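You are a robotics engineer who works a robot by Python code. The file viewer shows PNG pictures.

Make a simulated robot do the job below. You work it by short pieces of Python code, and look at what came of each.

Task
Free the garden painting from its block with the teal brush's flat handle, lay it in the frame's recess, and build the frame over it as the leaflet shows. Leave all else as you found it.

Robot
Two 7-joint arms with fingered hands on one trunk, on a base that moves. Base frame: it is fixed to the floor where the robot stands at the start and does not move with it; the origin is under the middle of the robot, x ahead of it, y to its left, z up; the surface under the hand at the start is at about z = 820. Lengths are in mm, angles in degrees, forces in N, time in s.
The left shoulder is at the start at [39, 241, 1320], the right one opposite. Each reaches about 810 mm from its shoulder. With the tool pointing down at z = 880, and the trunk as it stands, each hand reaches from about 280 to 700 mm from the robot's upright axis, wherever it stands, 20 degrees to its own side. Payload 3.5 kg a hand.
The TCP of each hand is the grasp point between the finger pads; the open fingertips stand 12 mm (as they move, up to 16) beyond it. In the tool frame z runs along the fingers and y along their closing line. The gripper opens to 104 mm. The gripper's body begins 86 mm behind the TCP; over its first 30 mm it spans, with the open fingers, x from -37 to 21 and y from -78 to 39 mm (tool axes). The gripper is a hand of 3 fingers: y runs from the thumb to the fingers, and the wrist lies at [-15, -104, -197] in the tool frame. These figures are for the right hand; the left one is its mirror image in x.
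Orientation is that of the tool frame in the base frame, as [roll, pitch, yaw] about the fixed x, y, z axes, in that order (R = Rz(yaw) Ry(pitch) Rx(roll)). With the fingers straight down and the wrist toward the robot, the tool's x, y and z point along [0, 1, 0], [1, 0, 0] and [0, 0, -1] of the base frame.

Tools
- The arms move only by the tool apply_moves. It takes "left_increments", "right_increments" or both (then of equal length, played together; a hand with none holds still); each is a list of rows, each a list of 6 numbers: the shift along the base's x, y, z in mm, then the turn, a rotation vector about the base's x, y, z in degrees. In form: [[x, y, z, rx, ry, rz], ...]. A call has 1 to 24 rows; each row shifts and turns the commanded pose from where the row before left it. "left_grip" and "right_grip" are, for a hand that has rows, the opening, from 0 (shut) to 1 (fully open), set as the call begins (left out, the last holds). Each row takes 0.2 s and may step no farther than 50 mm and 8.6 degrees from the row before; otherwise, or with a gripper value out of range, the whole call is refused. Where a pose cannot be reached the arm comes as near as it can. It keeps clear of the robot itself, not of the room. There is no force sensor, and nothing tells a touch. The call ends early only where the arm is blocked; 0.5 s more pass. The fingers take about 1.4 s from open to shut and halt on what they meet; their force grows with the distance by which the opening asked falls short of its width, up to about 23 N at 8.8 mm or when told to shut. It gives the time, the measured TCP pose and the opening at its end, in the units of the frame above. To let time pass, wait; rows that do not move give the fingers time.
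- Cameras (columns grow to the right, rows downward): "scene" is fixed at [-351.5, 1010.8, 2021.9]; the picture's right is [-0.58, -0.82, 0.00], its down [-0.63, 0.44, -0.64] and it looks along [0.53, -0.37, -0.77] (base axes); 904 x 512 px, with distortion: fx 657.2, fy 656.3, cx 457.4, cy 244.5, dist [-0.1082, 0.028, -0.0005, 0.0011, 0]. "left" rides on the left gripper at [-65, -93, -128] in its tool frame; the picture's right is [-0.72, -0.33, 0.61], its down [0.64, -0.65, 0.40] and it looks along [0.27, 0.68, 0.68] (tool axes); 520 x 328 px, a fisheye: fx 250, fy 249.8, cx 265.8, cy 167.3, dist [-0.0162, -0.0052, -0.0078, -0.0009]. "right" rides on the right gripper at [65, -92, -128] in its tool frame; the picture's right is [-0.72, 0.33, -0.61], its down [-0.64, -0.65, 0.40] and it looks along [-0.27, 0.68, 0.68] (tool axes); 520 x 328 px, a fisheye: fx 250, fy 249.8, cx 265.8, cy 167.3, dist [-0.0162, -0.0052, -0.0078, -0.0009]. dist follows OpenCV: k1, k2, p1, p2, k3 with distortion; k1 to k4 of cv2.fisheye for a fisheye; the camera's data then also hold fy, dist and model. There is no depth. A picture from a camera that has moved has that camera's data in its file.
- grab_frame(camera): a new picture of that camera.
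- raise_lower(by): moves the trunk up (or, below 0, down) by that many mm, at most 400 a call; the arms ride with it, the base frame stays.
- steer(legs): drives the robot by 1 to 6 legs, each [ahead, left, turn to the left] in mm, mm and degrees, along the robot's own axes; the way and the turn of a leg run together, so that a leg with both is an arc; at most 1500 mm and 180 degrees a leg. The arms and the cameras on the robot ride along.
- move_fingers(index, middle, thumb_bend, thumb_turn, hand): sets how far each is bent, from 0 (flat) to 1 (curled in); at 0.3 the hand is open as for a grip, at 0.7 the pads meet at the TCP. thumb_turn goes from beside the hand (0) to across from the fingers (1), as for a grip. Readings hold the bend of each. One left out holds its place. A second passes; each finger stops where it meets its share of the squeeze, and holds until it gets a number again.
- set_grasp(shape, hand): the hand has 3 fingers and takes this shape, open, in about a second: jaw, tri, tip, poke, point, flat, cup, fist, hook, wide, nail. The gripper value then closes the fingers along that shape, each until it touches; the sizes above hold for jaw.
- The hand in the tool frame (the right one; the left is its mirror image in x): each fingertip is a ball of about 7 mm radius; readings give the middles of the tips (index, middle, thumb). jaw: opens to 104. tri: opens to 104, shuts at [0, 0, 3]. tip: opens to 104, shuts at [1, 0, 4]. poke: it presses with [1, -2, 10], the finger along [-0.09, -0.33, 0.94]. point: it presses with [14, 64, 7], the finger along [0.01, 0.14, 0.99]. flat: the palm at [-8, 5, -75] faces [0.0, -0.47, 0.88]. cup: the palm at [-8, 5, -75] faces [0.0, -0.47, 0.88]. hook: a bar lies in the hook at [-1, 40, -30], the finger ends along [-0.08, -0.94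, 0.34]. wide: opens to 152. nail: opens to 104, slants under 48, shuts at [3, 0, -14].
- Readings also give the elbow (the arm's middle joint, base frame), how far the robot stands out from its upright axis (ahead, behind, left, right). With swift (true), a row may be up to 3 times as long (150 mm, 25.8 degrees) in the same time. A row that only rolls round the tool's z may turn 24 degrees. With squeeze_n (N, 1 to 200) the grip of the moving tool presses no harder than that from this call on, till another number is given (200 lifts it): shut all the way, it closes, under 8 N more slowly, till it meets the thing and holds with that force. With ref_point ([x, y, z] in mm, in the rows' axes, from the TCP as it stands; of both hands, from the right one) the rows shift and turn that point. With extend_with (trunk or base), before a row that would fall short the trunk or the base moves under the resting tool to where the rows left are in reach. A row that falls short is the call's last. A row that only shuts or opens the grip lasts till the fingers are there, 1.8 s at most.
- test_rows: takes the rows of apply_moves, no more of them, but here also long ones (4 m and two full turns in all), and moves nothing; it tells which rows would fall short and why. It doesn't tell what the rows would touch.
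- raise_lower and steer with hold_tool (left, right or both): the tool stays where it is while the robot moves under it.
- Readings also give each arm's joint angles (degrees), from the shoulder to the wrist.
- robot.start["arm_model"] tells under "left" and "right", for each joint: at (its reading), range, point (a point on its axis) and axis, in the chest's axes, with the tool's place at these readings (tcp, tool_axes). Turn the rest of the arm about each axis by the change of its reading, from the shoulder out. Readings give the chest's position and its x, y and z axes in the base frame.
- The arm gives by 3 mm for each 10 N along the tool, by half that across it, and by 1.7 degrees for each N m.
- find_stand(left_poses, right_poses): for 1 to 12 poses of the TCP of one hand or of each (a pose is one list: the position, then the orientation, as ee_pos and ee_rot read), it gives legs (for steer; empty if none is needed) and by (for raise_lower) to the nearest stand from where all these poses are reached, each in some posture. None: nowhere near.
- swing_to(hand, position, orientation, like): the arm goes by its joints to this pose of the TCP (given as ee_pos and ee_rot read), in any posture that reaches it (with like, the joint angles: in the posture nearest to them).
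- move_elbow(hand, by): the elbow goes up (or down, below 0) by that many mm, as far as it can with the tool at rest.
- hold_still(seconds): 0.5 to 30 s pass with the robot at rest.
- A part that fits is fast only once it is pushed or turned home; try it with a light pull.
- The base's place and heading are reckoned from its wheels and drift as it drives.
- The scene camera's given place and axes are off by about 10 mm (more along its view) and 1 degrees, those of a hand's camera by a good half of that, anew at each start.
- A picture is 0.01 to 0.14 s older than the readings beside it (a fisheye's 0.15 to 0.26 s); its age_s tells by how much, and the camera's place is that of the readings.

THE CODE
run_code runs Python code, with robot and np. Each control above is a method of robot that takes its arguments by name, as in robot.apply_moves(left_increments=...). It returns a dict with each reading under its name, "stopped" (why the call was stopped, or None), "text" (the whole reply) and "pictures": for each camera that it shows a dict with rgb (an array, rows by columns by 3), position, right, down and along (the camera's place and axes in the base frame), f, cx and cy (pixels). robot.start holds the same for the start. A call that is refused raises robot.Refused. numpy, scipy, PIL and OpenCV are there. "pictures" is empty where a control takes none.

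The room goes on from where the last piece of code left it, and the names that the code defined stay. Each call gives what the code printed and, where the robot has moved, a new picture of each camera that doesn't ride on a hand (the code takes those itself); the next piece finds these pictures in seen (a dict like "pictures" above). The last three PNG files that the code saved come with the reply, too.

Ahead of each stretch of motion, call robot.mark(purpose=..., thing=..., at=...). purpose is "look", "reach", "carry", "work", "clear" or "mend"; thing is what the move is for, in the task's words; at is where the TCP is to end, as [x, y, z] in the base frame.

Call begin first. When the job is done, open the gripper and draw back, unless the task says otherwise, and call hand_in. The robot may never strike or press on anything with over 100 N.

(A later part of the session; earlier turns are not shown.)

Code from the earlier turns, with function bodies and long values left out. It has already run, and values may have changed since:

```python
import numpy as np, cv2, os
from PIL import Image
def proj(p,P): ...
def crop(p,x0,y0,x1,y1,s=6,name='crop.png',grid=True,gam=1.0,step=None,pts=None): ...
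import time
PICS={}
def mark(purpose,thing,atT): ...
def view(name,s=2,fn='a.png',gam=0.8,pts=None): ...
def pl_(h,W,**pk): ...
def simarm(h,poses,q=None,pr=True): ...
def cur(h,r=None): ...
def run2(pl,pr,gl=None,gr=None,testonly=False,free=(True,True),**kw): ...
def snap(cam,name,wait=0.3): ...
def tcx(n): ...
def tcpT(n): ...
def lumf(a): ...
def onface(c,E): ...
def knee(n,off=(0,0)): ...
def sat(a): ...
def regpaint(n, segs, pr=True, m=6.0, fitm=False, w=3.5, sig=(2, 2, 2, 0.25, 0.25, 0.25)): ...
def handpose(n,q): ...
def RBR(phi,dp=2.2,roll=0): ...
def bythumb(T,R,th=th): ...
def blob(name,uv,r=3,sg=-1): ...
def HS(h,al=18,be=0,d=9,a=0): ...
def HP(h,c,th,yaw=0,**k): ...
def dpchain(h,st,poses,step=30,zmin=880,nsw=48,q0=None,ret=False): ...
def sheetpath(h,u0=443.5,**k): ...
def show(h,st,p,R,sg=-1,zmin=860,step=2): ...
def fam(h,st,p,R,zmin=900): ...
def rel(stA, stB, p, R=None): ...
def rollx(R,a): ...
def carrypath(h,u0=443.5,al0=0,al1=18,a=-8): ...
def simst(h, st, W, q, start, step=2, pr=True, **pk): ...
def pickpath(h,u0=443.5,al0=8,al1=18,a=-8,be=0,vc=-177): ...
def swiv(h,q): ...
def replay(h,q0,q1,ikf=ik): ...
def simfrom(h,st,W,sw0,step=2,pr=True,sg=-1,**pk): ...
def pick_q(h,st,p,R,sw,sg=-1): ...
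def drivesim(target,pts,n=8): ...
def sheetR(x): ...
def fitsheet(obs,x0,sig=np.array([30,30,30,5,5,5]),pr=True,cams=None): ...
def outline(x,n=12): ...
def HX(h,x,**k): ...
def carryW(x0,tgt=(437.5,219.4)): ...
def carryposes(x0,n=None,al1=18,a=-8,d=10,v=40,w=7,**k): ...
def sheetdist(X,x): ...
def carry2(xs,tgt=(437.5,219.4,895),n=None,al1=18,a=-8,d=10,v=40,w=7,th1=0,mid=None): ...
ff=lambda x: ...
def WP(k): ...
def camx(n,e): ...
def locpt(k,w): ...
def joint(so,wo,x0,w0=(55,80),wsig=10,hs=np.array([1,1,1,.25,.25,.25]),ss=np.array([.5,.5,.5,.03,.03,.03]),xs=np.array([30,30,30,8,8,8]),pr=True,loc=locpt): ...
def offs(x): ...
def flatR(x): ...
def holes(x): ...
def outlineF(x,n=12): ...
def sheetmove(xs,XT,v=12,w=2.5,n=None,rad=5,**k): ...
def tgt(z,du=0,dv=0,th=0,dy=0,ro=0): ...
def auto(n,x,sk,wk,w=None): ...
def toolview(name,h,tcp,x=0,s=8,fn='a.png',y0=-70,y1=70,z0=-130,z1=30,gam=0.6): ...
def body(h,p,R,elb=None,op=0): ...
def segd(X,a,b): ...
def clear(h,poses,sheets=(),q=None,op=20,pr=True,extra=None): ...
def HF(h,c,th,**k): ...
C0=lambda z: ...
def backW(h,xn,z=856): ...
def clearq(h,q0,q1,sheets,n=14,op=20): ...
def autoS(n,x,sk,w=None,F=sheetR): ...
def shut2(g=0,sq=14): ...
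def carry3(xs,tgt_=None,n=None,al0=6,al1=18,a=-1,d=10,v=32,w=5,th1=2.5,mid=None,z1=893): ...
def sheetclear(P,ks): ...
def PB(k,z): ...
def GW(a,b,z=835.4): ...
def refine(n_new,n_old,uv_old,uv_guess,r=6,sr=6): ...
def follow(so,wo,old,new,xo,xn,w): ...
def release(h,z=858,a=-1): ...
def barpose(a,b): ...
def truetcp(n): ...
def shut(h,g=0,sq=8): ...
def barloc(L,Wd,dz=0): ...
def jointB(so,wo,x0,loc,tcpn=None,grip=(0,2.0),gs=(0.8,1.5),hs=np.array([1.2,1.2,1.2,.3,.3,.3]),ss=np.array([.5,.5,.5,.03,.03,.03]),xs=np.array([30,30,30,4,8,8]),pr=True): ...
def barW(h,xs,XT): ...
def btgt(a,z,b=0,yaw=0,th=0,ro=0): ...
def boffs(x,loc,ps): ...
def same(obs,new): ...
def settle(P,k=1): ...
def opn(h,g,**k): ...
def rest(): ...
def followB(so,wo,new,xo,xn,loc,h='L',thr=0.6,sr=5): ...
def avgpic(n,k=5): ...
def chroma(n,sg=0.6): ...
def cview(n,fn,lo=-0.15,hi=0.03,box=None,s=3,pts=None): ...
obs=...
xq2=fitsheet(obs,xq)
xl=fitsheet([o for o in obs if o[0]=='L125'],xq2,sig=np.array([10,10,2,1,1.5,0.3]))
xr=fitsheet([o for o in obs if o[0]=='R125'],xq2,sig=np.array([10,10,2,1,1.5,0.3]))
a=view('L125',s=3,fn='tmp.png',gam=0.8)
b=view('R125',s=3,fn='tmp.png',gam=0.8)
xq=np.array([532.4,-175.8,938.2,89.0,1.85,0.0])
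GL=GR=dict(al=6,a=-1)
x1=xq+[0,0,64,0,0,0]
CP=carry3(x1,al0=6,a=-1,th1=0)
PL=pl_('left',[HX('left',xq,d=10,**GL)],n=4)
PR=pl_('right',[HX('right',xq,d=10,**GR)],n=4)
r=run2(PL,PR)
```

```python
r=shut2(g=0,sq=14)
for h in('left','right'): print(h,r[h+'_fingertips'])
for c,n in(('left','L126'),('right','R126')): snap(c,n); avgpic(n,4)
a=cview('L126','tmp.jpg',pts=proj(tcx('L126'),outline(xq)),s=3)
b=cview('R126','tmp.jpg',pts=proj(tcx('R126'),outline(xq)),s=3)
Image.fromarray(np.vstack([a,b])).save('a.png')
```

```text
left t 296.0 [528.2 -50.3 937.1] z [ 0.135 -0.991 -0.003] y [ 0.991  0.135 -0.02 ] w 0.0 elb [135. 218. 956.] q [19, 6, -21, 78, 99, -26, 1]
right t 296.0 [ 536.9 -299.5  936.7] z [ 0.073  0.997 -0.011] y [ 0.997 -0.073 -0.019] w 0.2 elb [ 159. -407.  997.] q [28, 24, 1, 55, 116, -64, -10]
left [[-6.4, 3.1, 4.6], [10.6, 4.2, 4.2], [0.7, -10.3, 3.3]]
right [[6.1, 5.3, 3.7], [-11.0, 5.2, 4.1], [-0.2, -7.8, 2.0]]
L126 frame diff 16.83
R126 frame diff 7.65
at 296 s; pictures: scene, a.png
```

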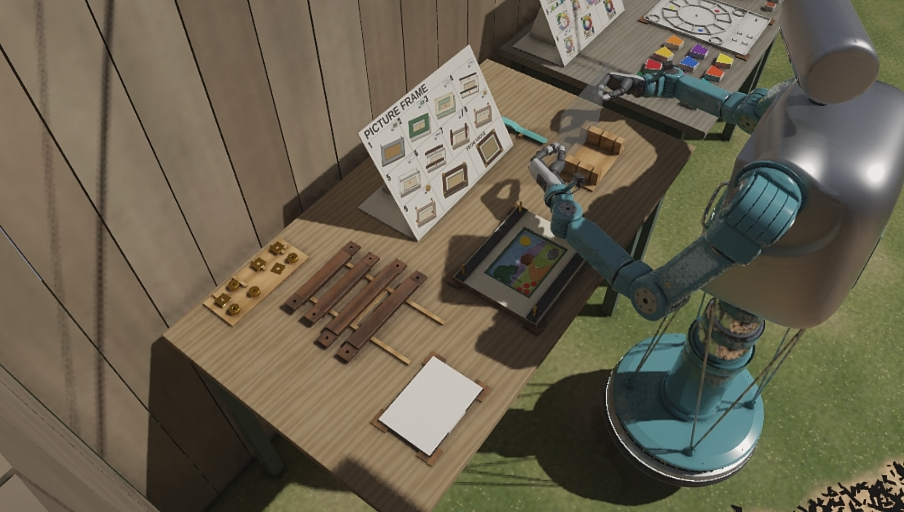

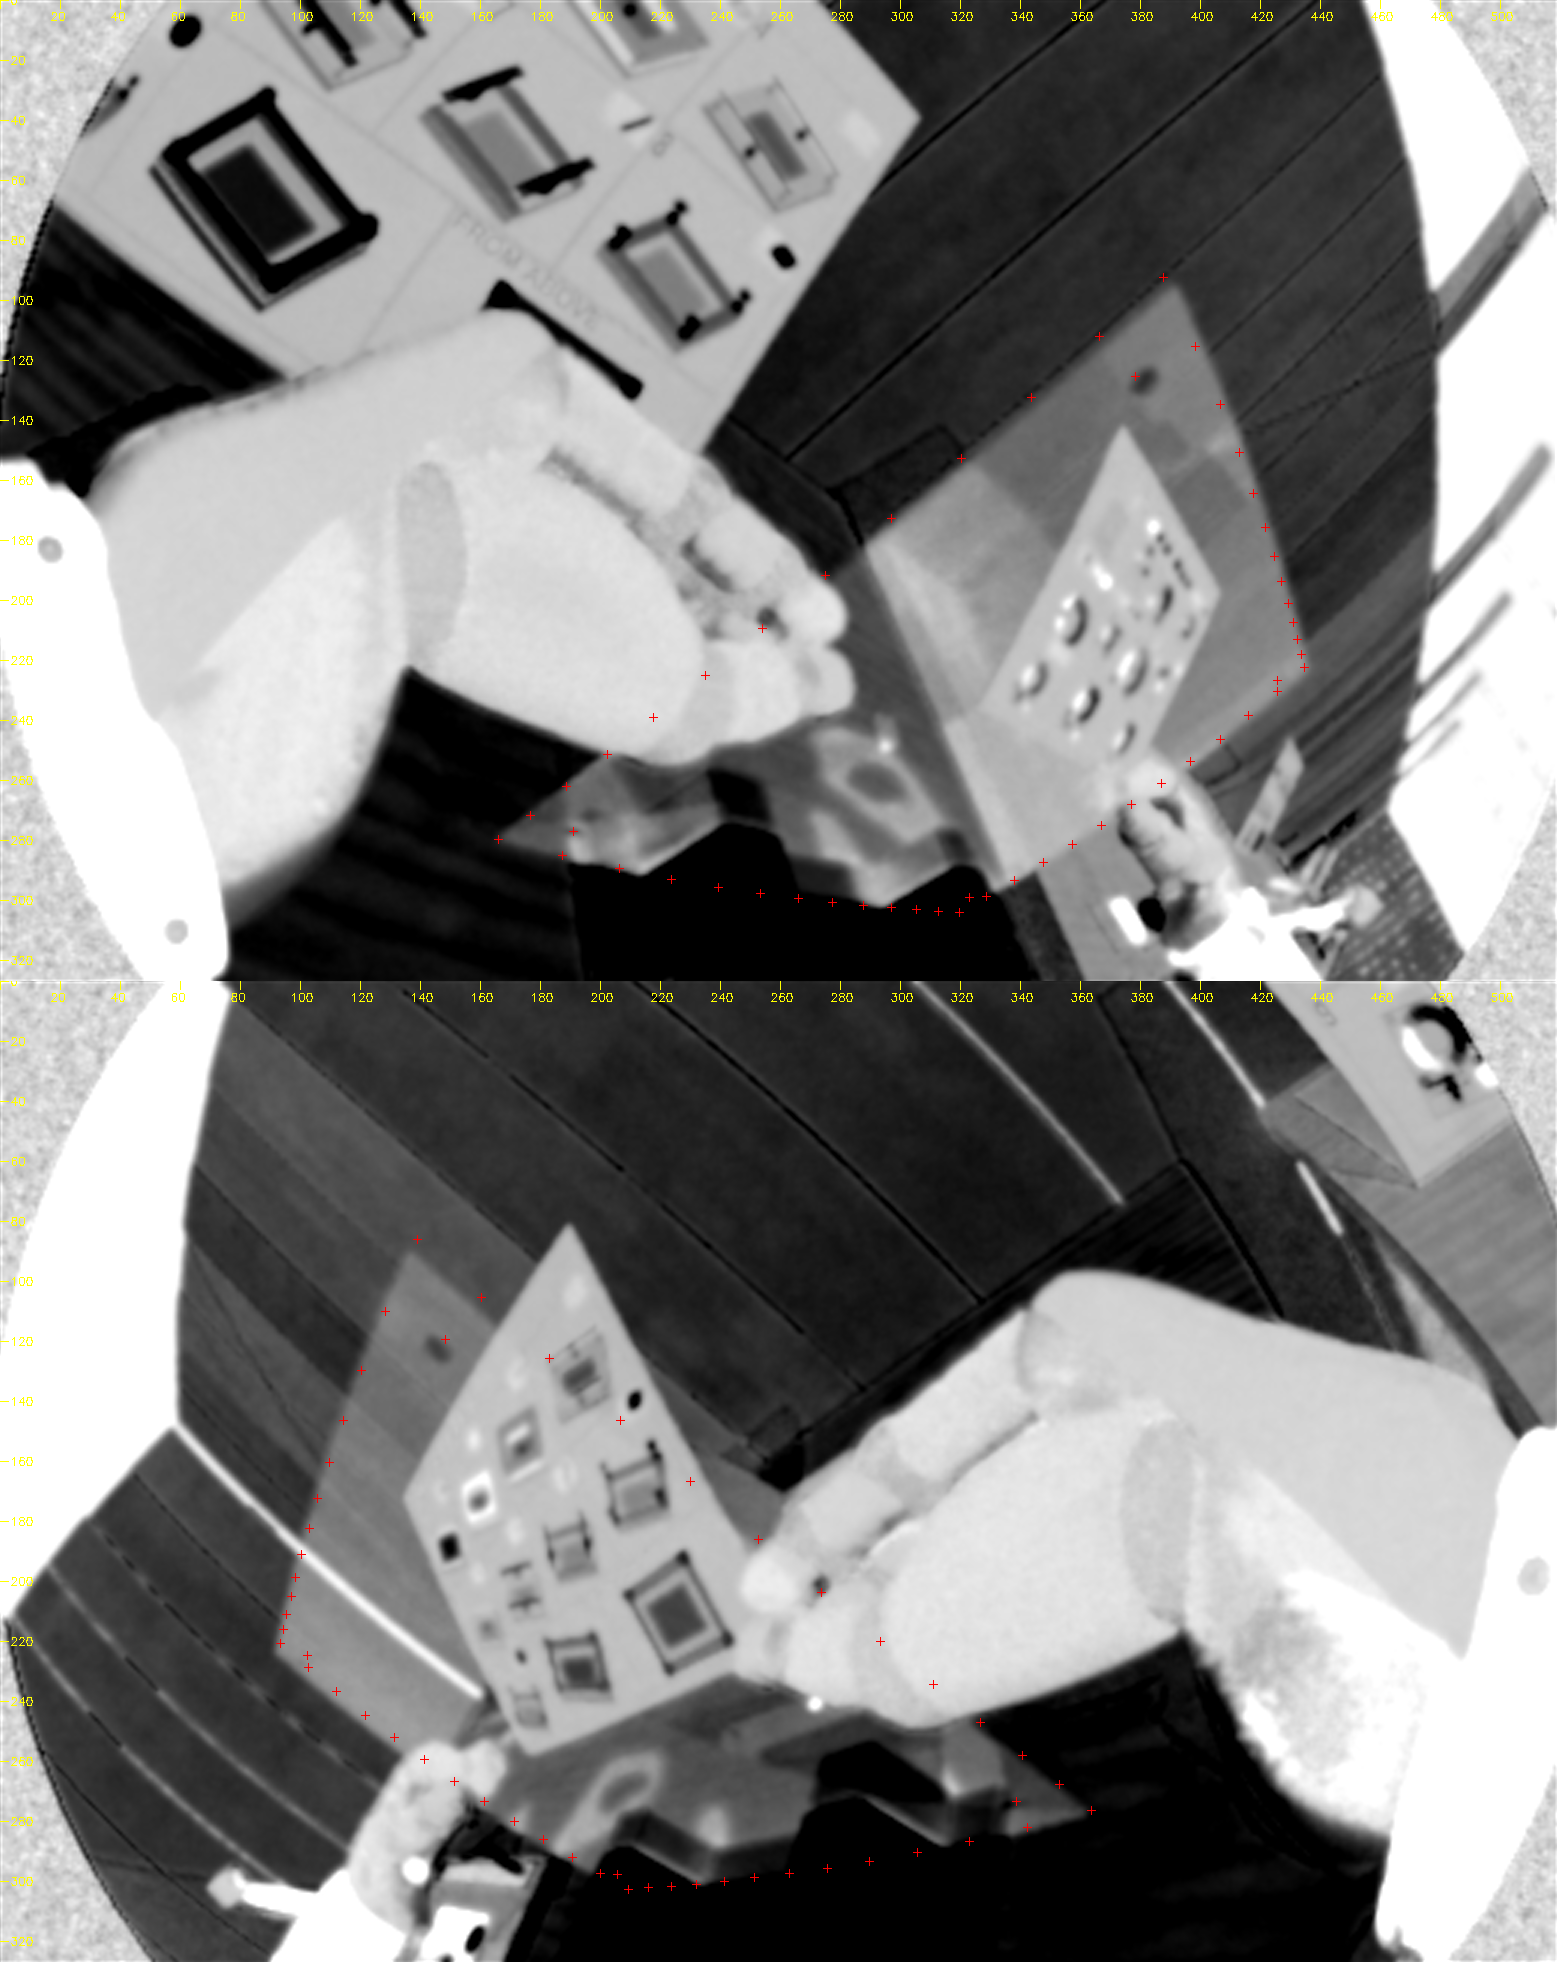

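```python
mark('carry','pane',HF('left',C0(860),0,al=18,a=-1,d=10)[0])
PL=pl_('left',[HX('left',x1,d=10,**GL)],n=5); PR=pl_('right',[HX('right',x1,d=10,**GR)],n=5)
r=run2(PL,PR,free=(False,False))
for h in('left','right'): print(h,r[h+'_fingertips'])
time.sleep(0.5)
for c,n in(('left','L127'),('right','R127')): snap(c,n); avgpic(n,3)
a=cview('L127','tmp.jpg',pts=proj(tcx('L127'),outline(x1)),s=3)
b=cview('R127','tmp.jpg',pts=proj(tcx('R127'),outline(x1)),s=3)
Image.fromarray(np.vstack([a,b])).save('a.png')
```

```text
left t 297.5 [ 527.9  -49.8 1000.9] z [ 0.137 -0.991  0.003] y [ 0.99   0.136 -0.018] w 0.0 elb [156. 269. 973.] q [25, 17, -33, 91, 79, -15, 36]
right t 297.5 [ 535.9 -299.4 1000. ] z [ 0.073  0.997 -0.001] y [ 0.997 -0.073 -0.022] w 0.2 elb [ 143. -430. 1002.] q [25, 30, 0, 71, 116, -58, 4]
   err [array([-0.4,  0.9, -0.7]), array([-0.2,  0.6, -0.9])]
left [[-6.4, 3.1, 4.6], [11.2, 3.3, 3.6], [0.1, -9.0, 1.5]]
right [[7.4, 3.7, 3.6], [-8.9, 4.5, 4.5], [-0.3, -7.2, 1.8]]
L127 frame diff 8.73
R127 frame diff 1.22
at 298 s; pictures: scene, a.png
```

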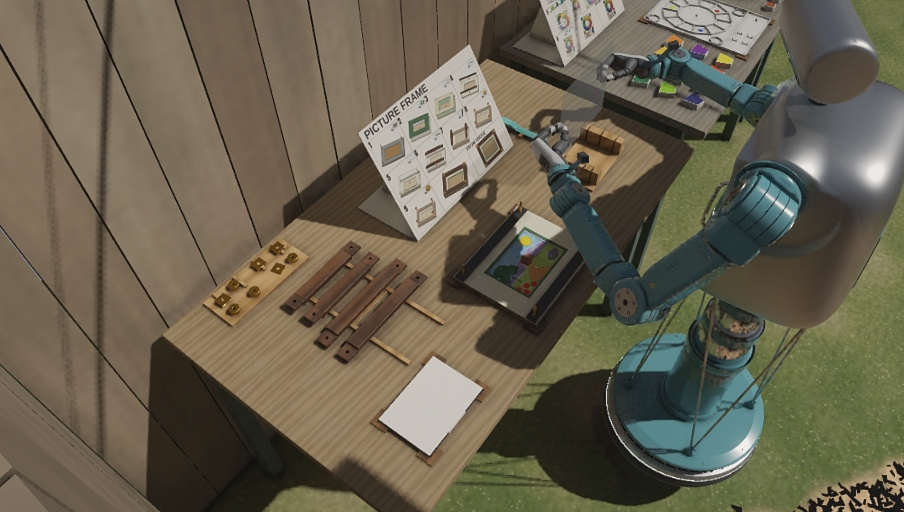

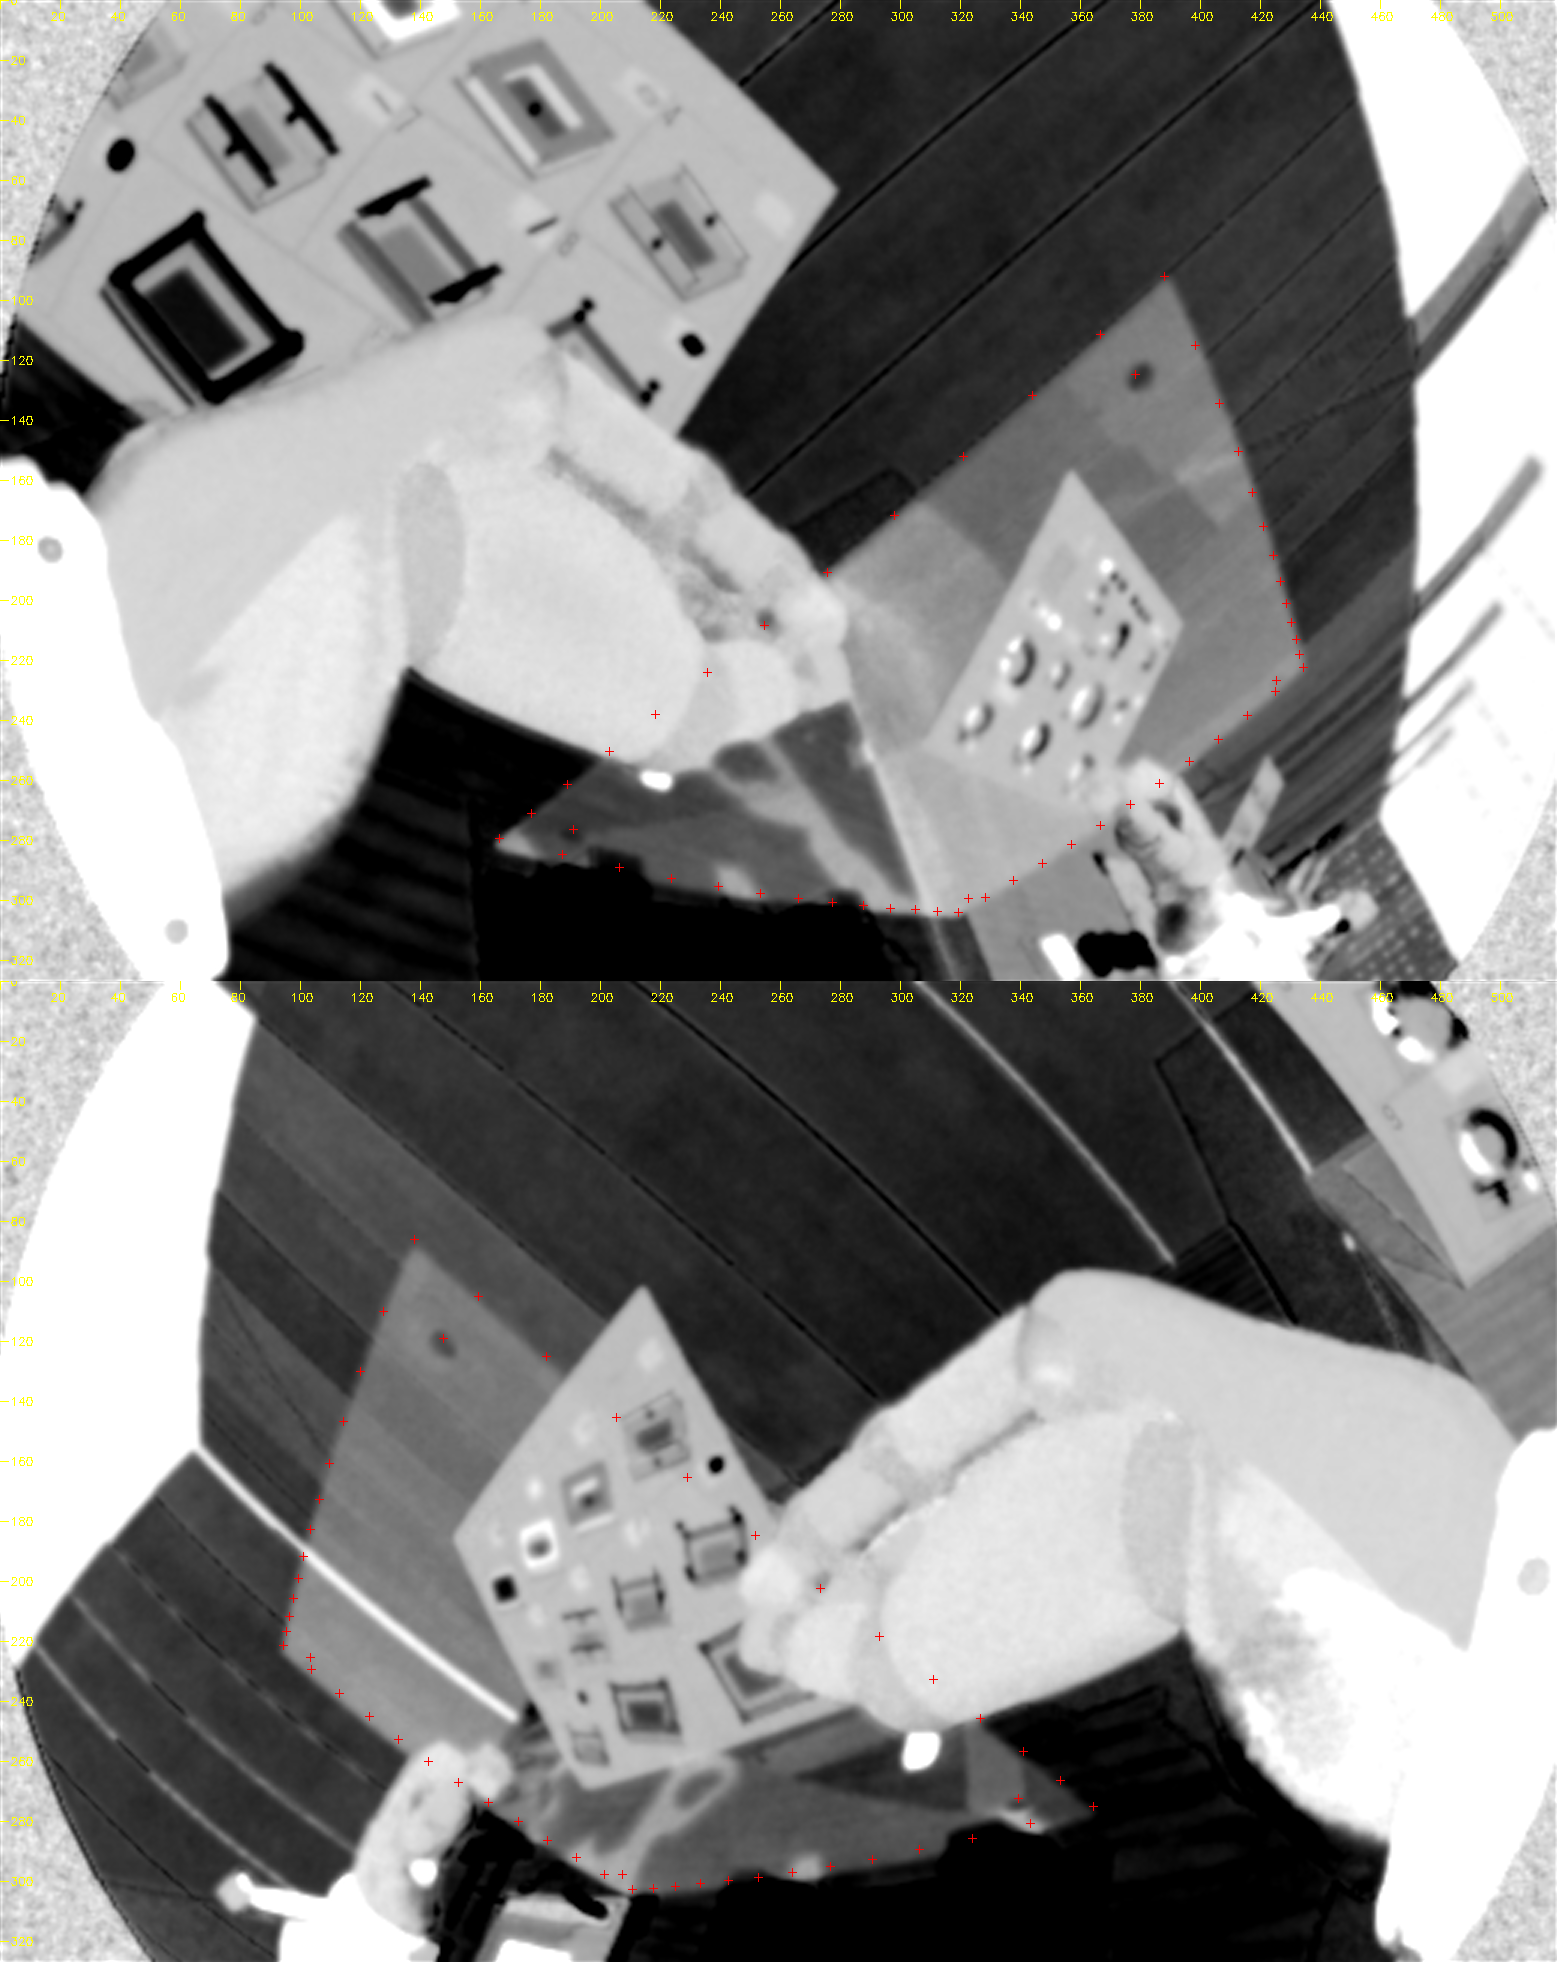

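```python
CP=carry3(x1,al0=6,a=-1,th1=0)
for h in('left','right'):
    S=simarm(h,CP[h],None,pr=False); print(h,[s[0].round(0).astype(int).tolist() for s in S[::3]],max(s[1] for s in S))
r=run2(CP['left'],CP['right'],free=(False,False))
for h in('left','right'): print(h,r[h+'_fingertips'])
rest()
for c,n in(('left','L128'),('right','R128'),('scene','S128')): snap(c,n); avgpic(n,4)
x=tgt(893)
a=view('L128',s=3,fn='tmp.jpg',gam=0.7,pts=outlineF(x)); b=view('R128',s=3,fn='tmp.jpg',gam=0.7,pts=outlineF(x)); Image.fromarray(np.vstack([a,b])).save('b.png')
a=cview('L128','tmp.jpg',s=3); b=cview('R128','tmp.jpg',s=3)
Image.fromarray(np.vstack([a,b])).save('a.png')
```

```text
left [[22, 17, -32, 95, 72, -17, 44], [3, 19, -23, 117, 54, -26, 59], [-7, 26, -11, 129, 57, -37, 71], [-13, 38, 2, 130, 70, -46, 80], [-16, 48, 12, 123, 85, -55, 83], [-12, 57, 13, 110, 95, -66, 84], [4, 63, 0, 93, 99, -78, 84], [34, 53, -21, 64, 90, -92, 81]] 0.12349243148673708
right [[21, 31, 0, 76, 116, -57, 6], [-2, 35, 6, 104, 113, -46, 18], [-11, 46, -5, 123, 90, -27, 53], [-4, 35, -15, 132, 49, -45, 96], [6, 20, -26, 132, 34, -67, 113], [15, 7, -33, 122, 28, -82, 124], [23, -4, -35, 106, 29, -89, 130], [33, -11, -31, 79, 34, -87, 128]] 0.13856208900006137
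left t 302.4 [437.2 345.2 892.3] z [-0.004 -0.952 -0.305] y [ 0.002  0.305 -0.952] w 0.0 elb [ 150.  433. 1085.] q [34, 52, -20, 63, 90, -93, 80]
right t 302.4 [435.9  94.9 893.4] z [ 0.001  0.95  -0.312] y [ 0.001 -0.312 -0.95 ] w 0.1 elb [ 222. -254. 1008.] q [41, -2, -45, 79, 47, -79, 137]
   err [array([ 1.2,  0.2, -1.5]), array([-0.2, -0.1,  0.3])]
left [[-6.4, 3.1, 4.6], [9.4, 3.1, 5.2], [0.1, -9.0, 1.5]]
right [[7.2, 5.8, 4.0], [-10.3, 5.0, 4.0], [0.6, -7.1, 2.8]]
L128 frame diff 5.13
R128 frame diff 3.61
S128 frame diff 0.8
at 303 s; pictures: scene, b.png, a.png
```

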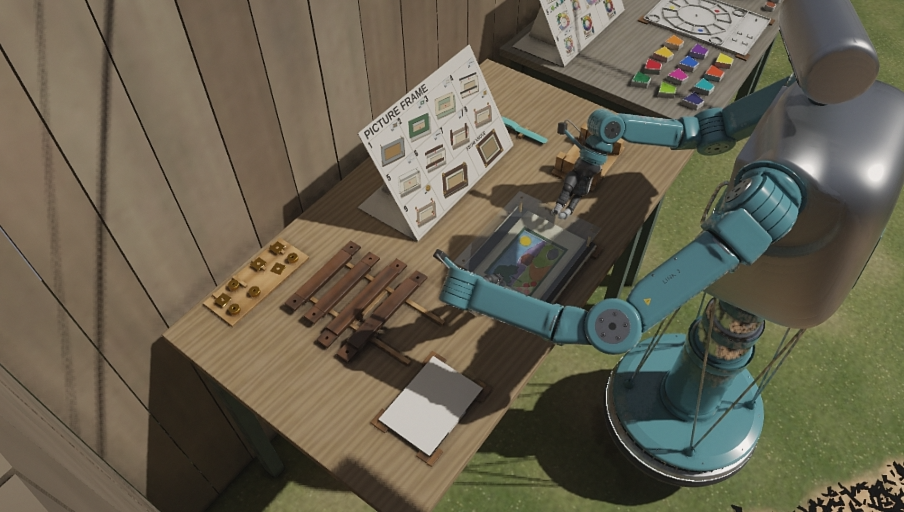

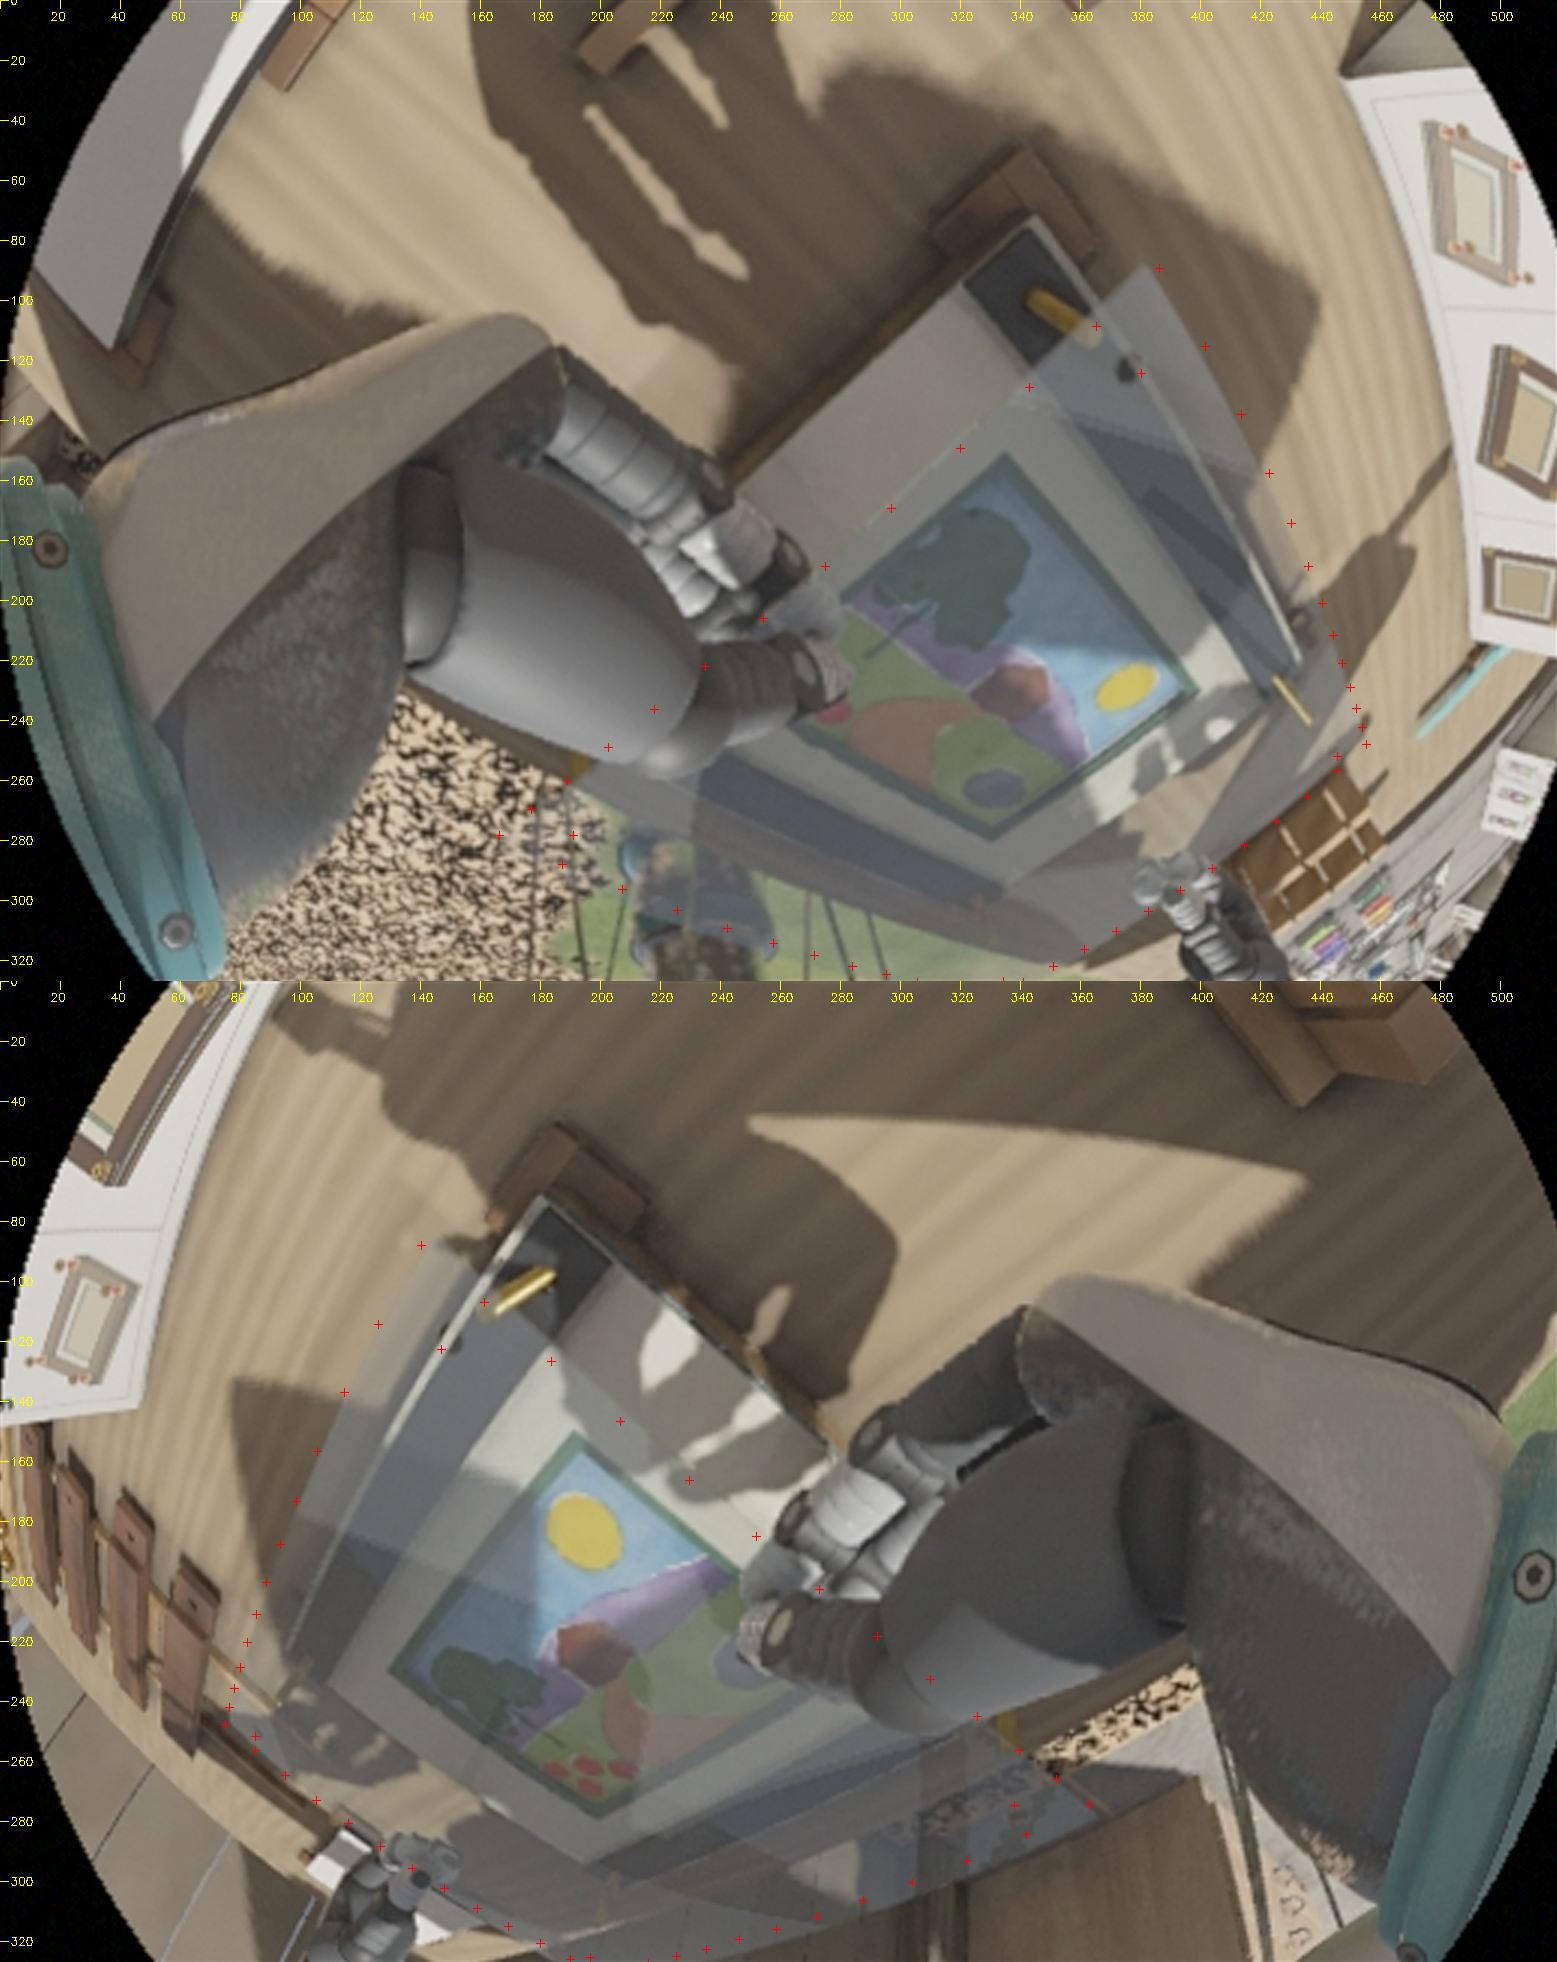

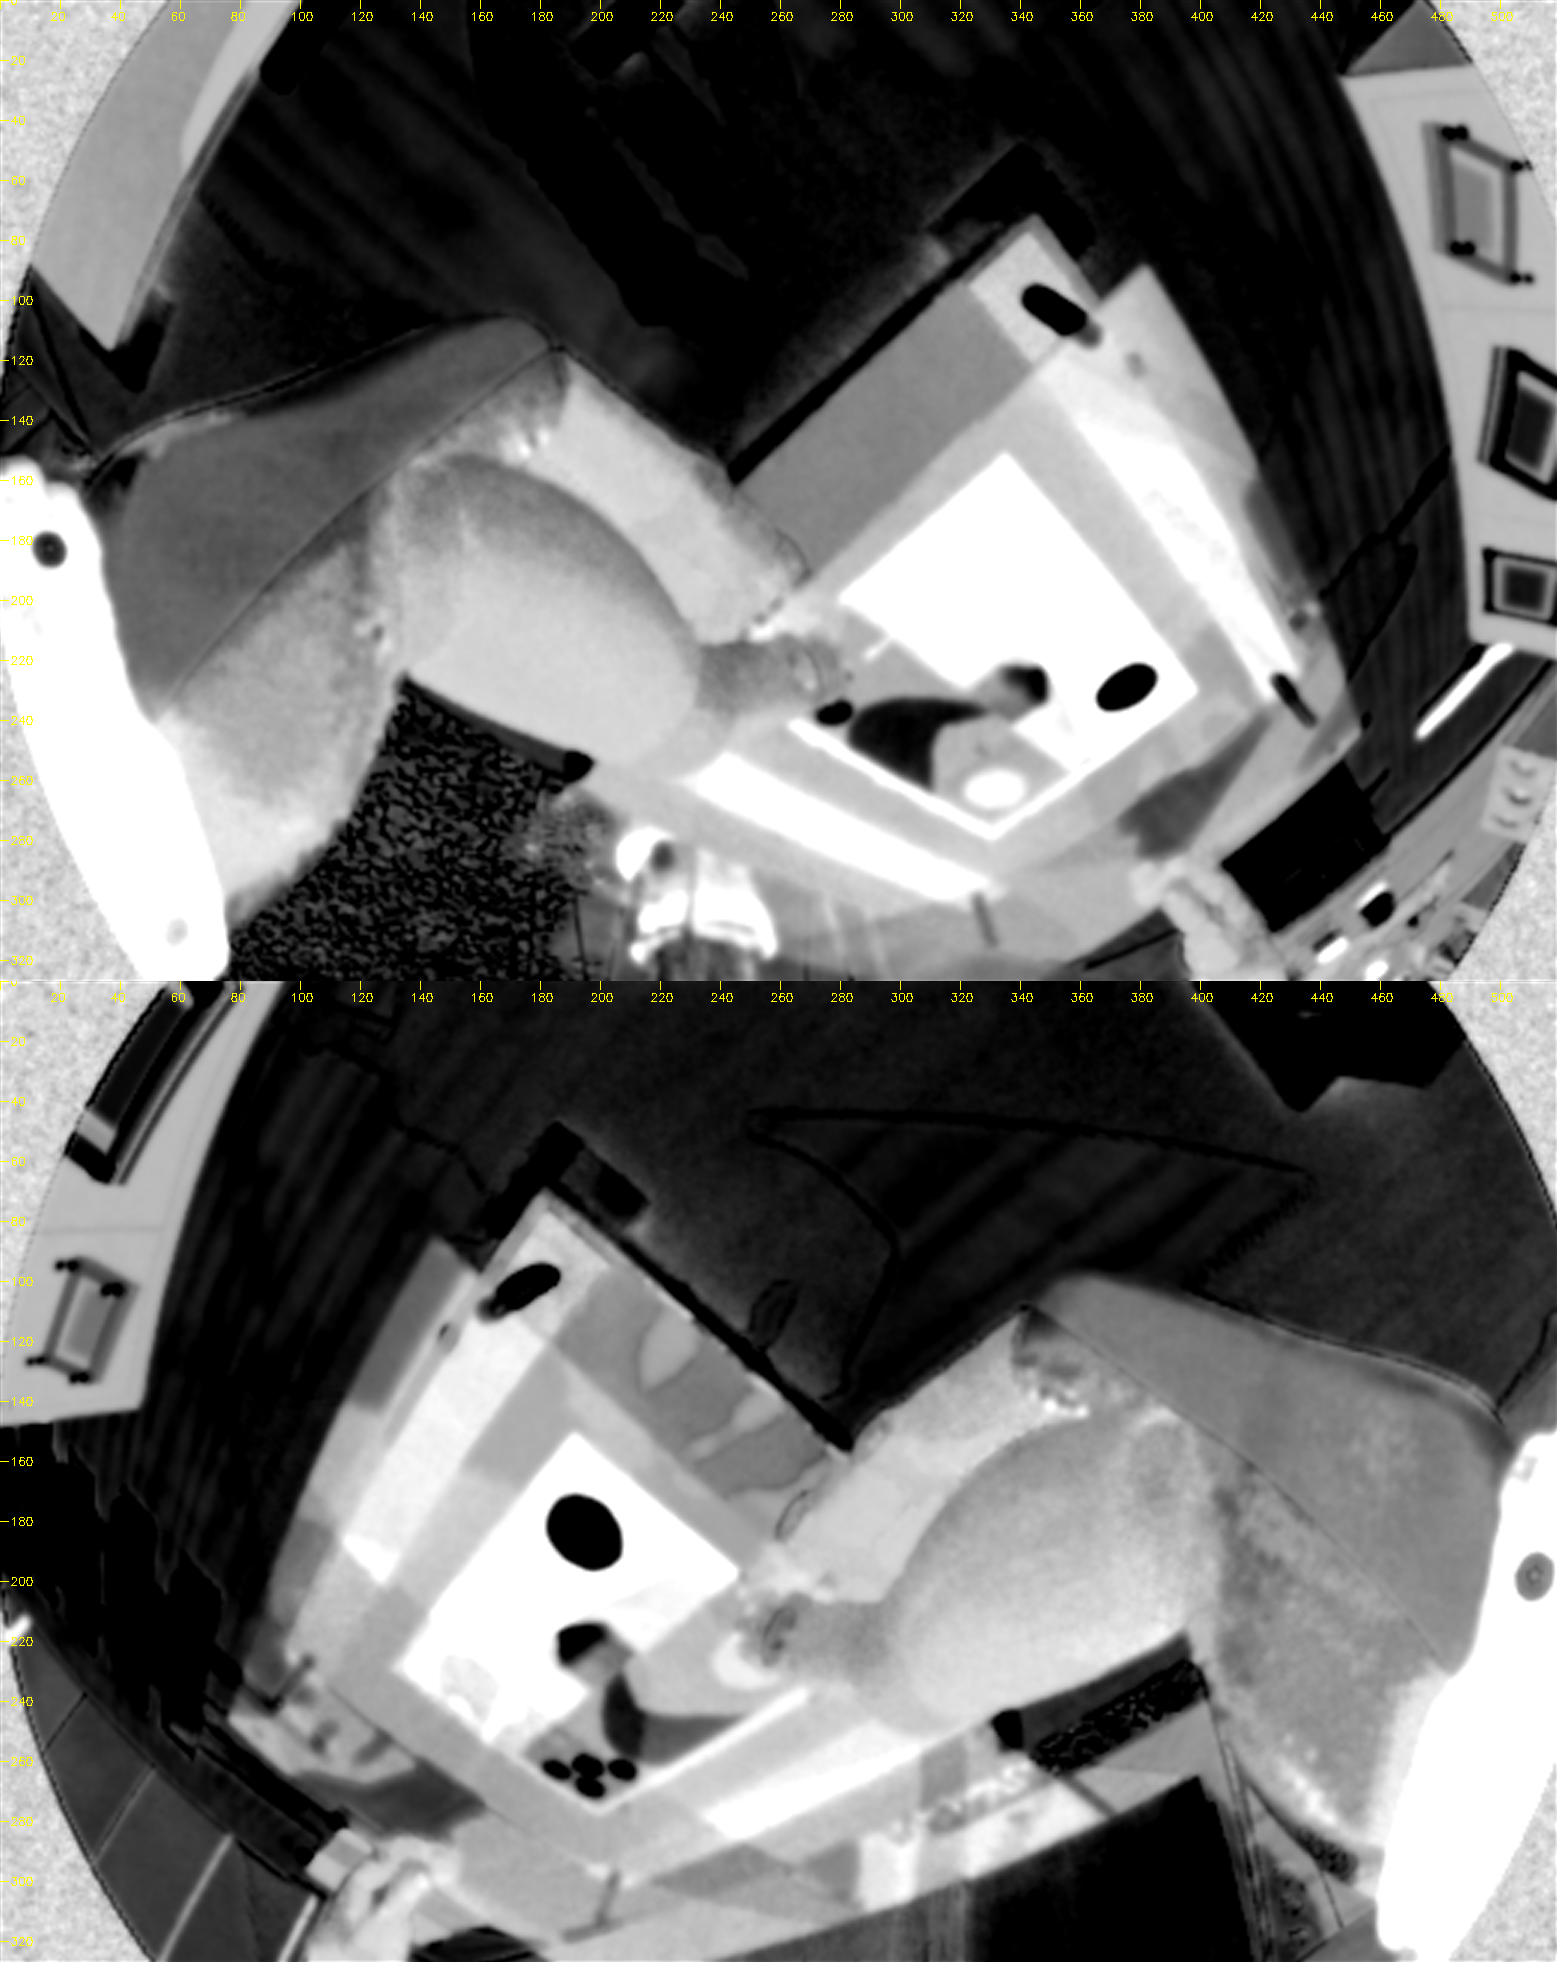

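```python
for n in('L128','R128','S128'): PICS[n]['rgb0']=PICS[n]['rgb']; PICS[n]['rgb']=np.clip(PICS[n]['avg']+0.5,0,255).astype('u1')
crop(PICS['L128'],310,55,410,165,s=12,name='a.png',gam=0.7)
crop(PICS['R128'],120,55,220,165,s=12,name='b.png',gam=0.7)
crop(PICS['S128'],440,180,620,340,s=8,name='c.png',gam=0.6,pts=proj(tcx('S128'),outlineF(tgt(893),n=1)))
```

```text
at 303 s; pictures: a.png, b.png, c.png
```

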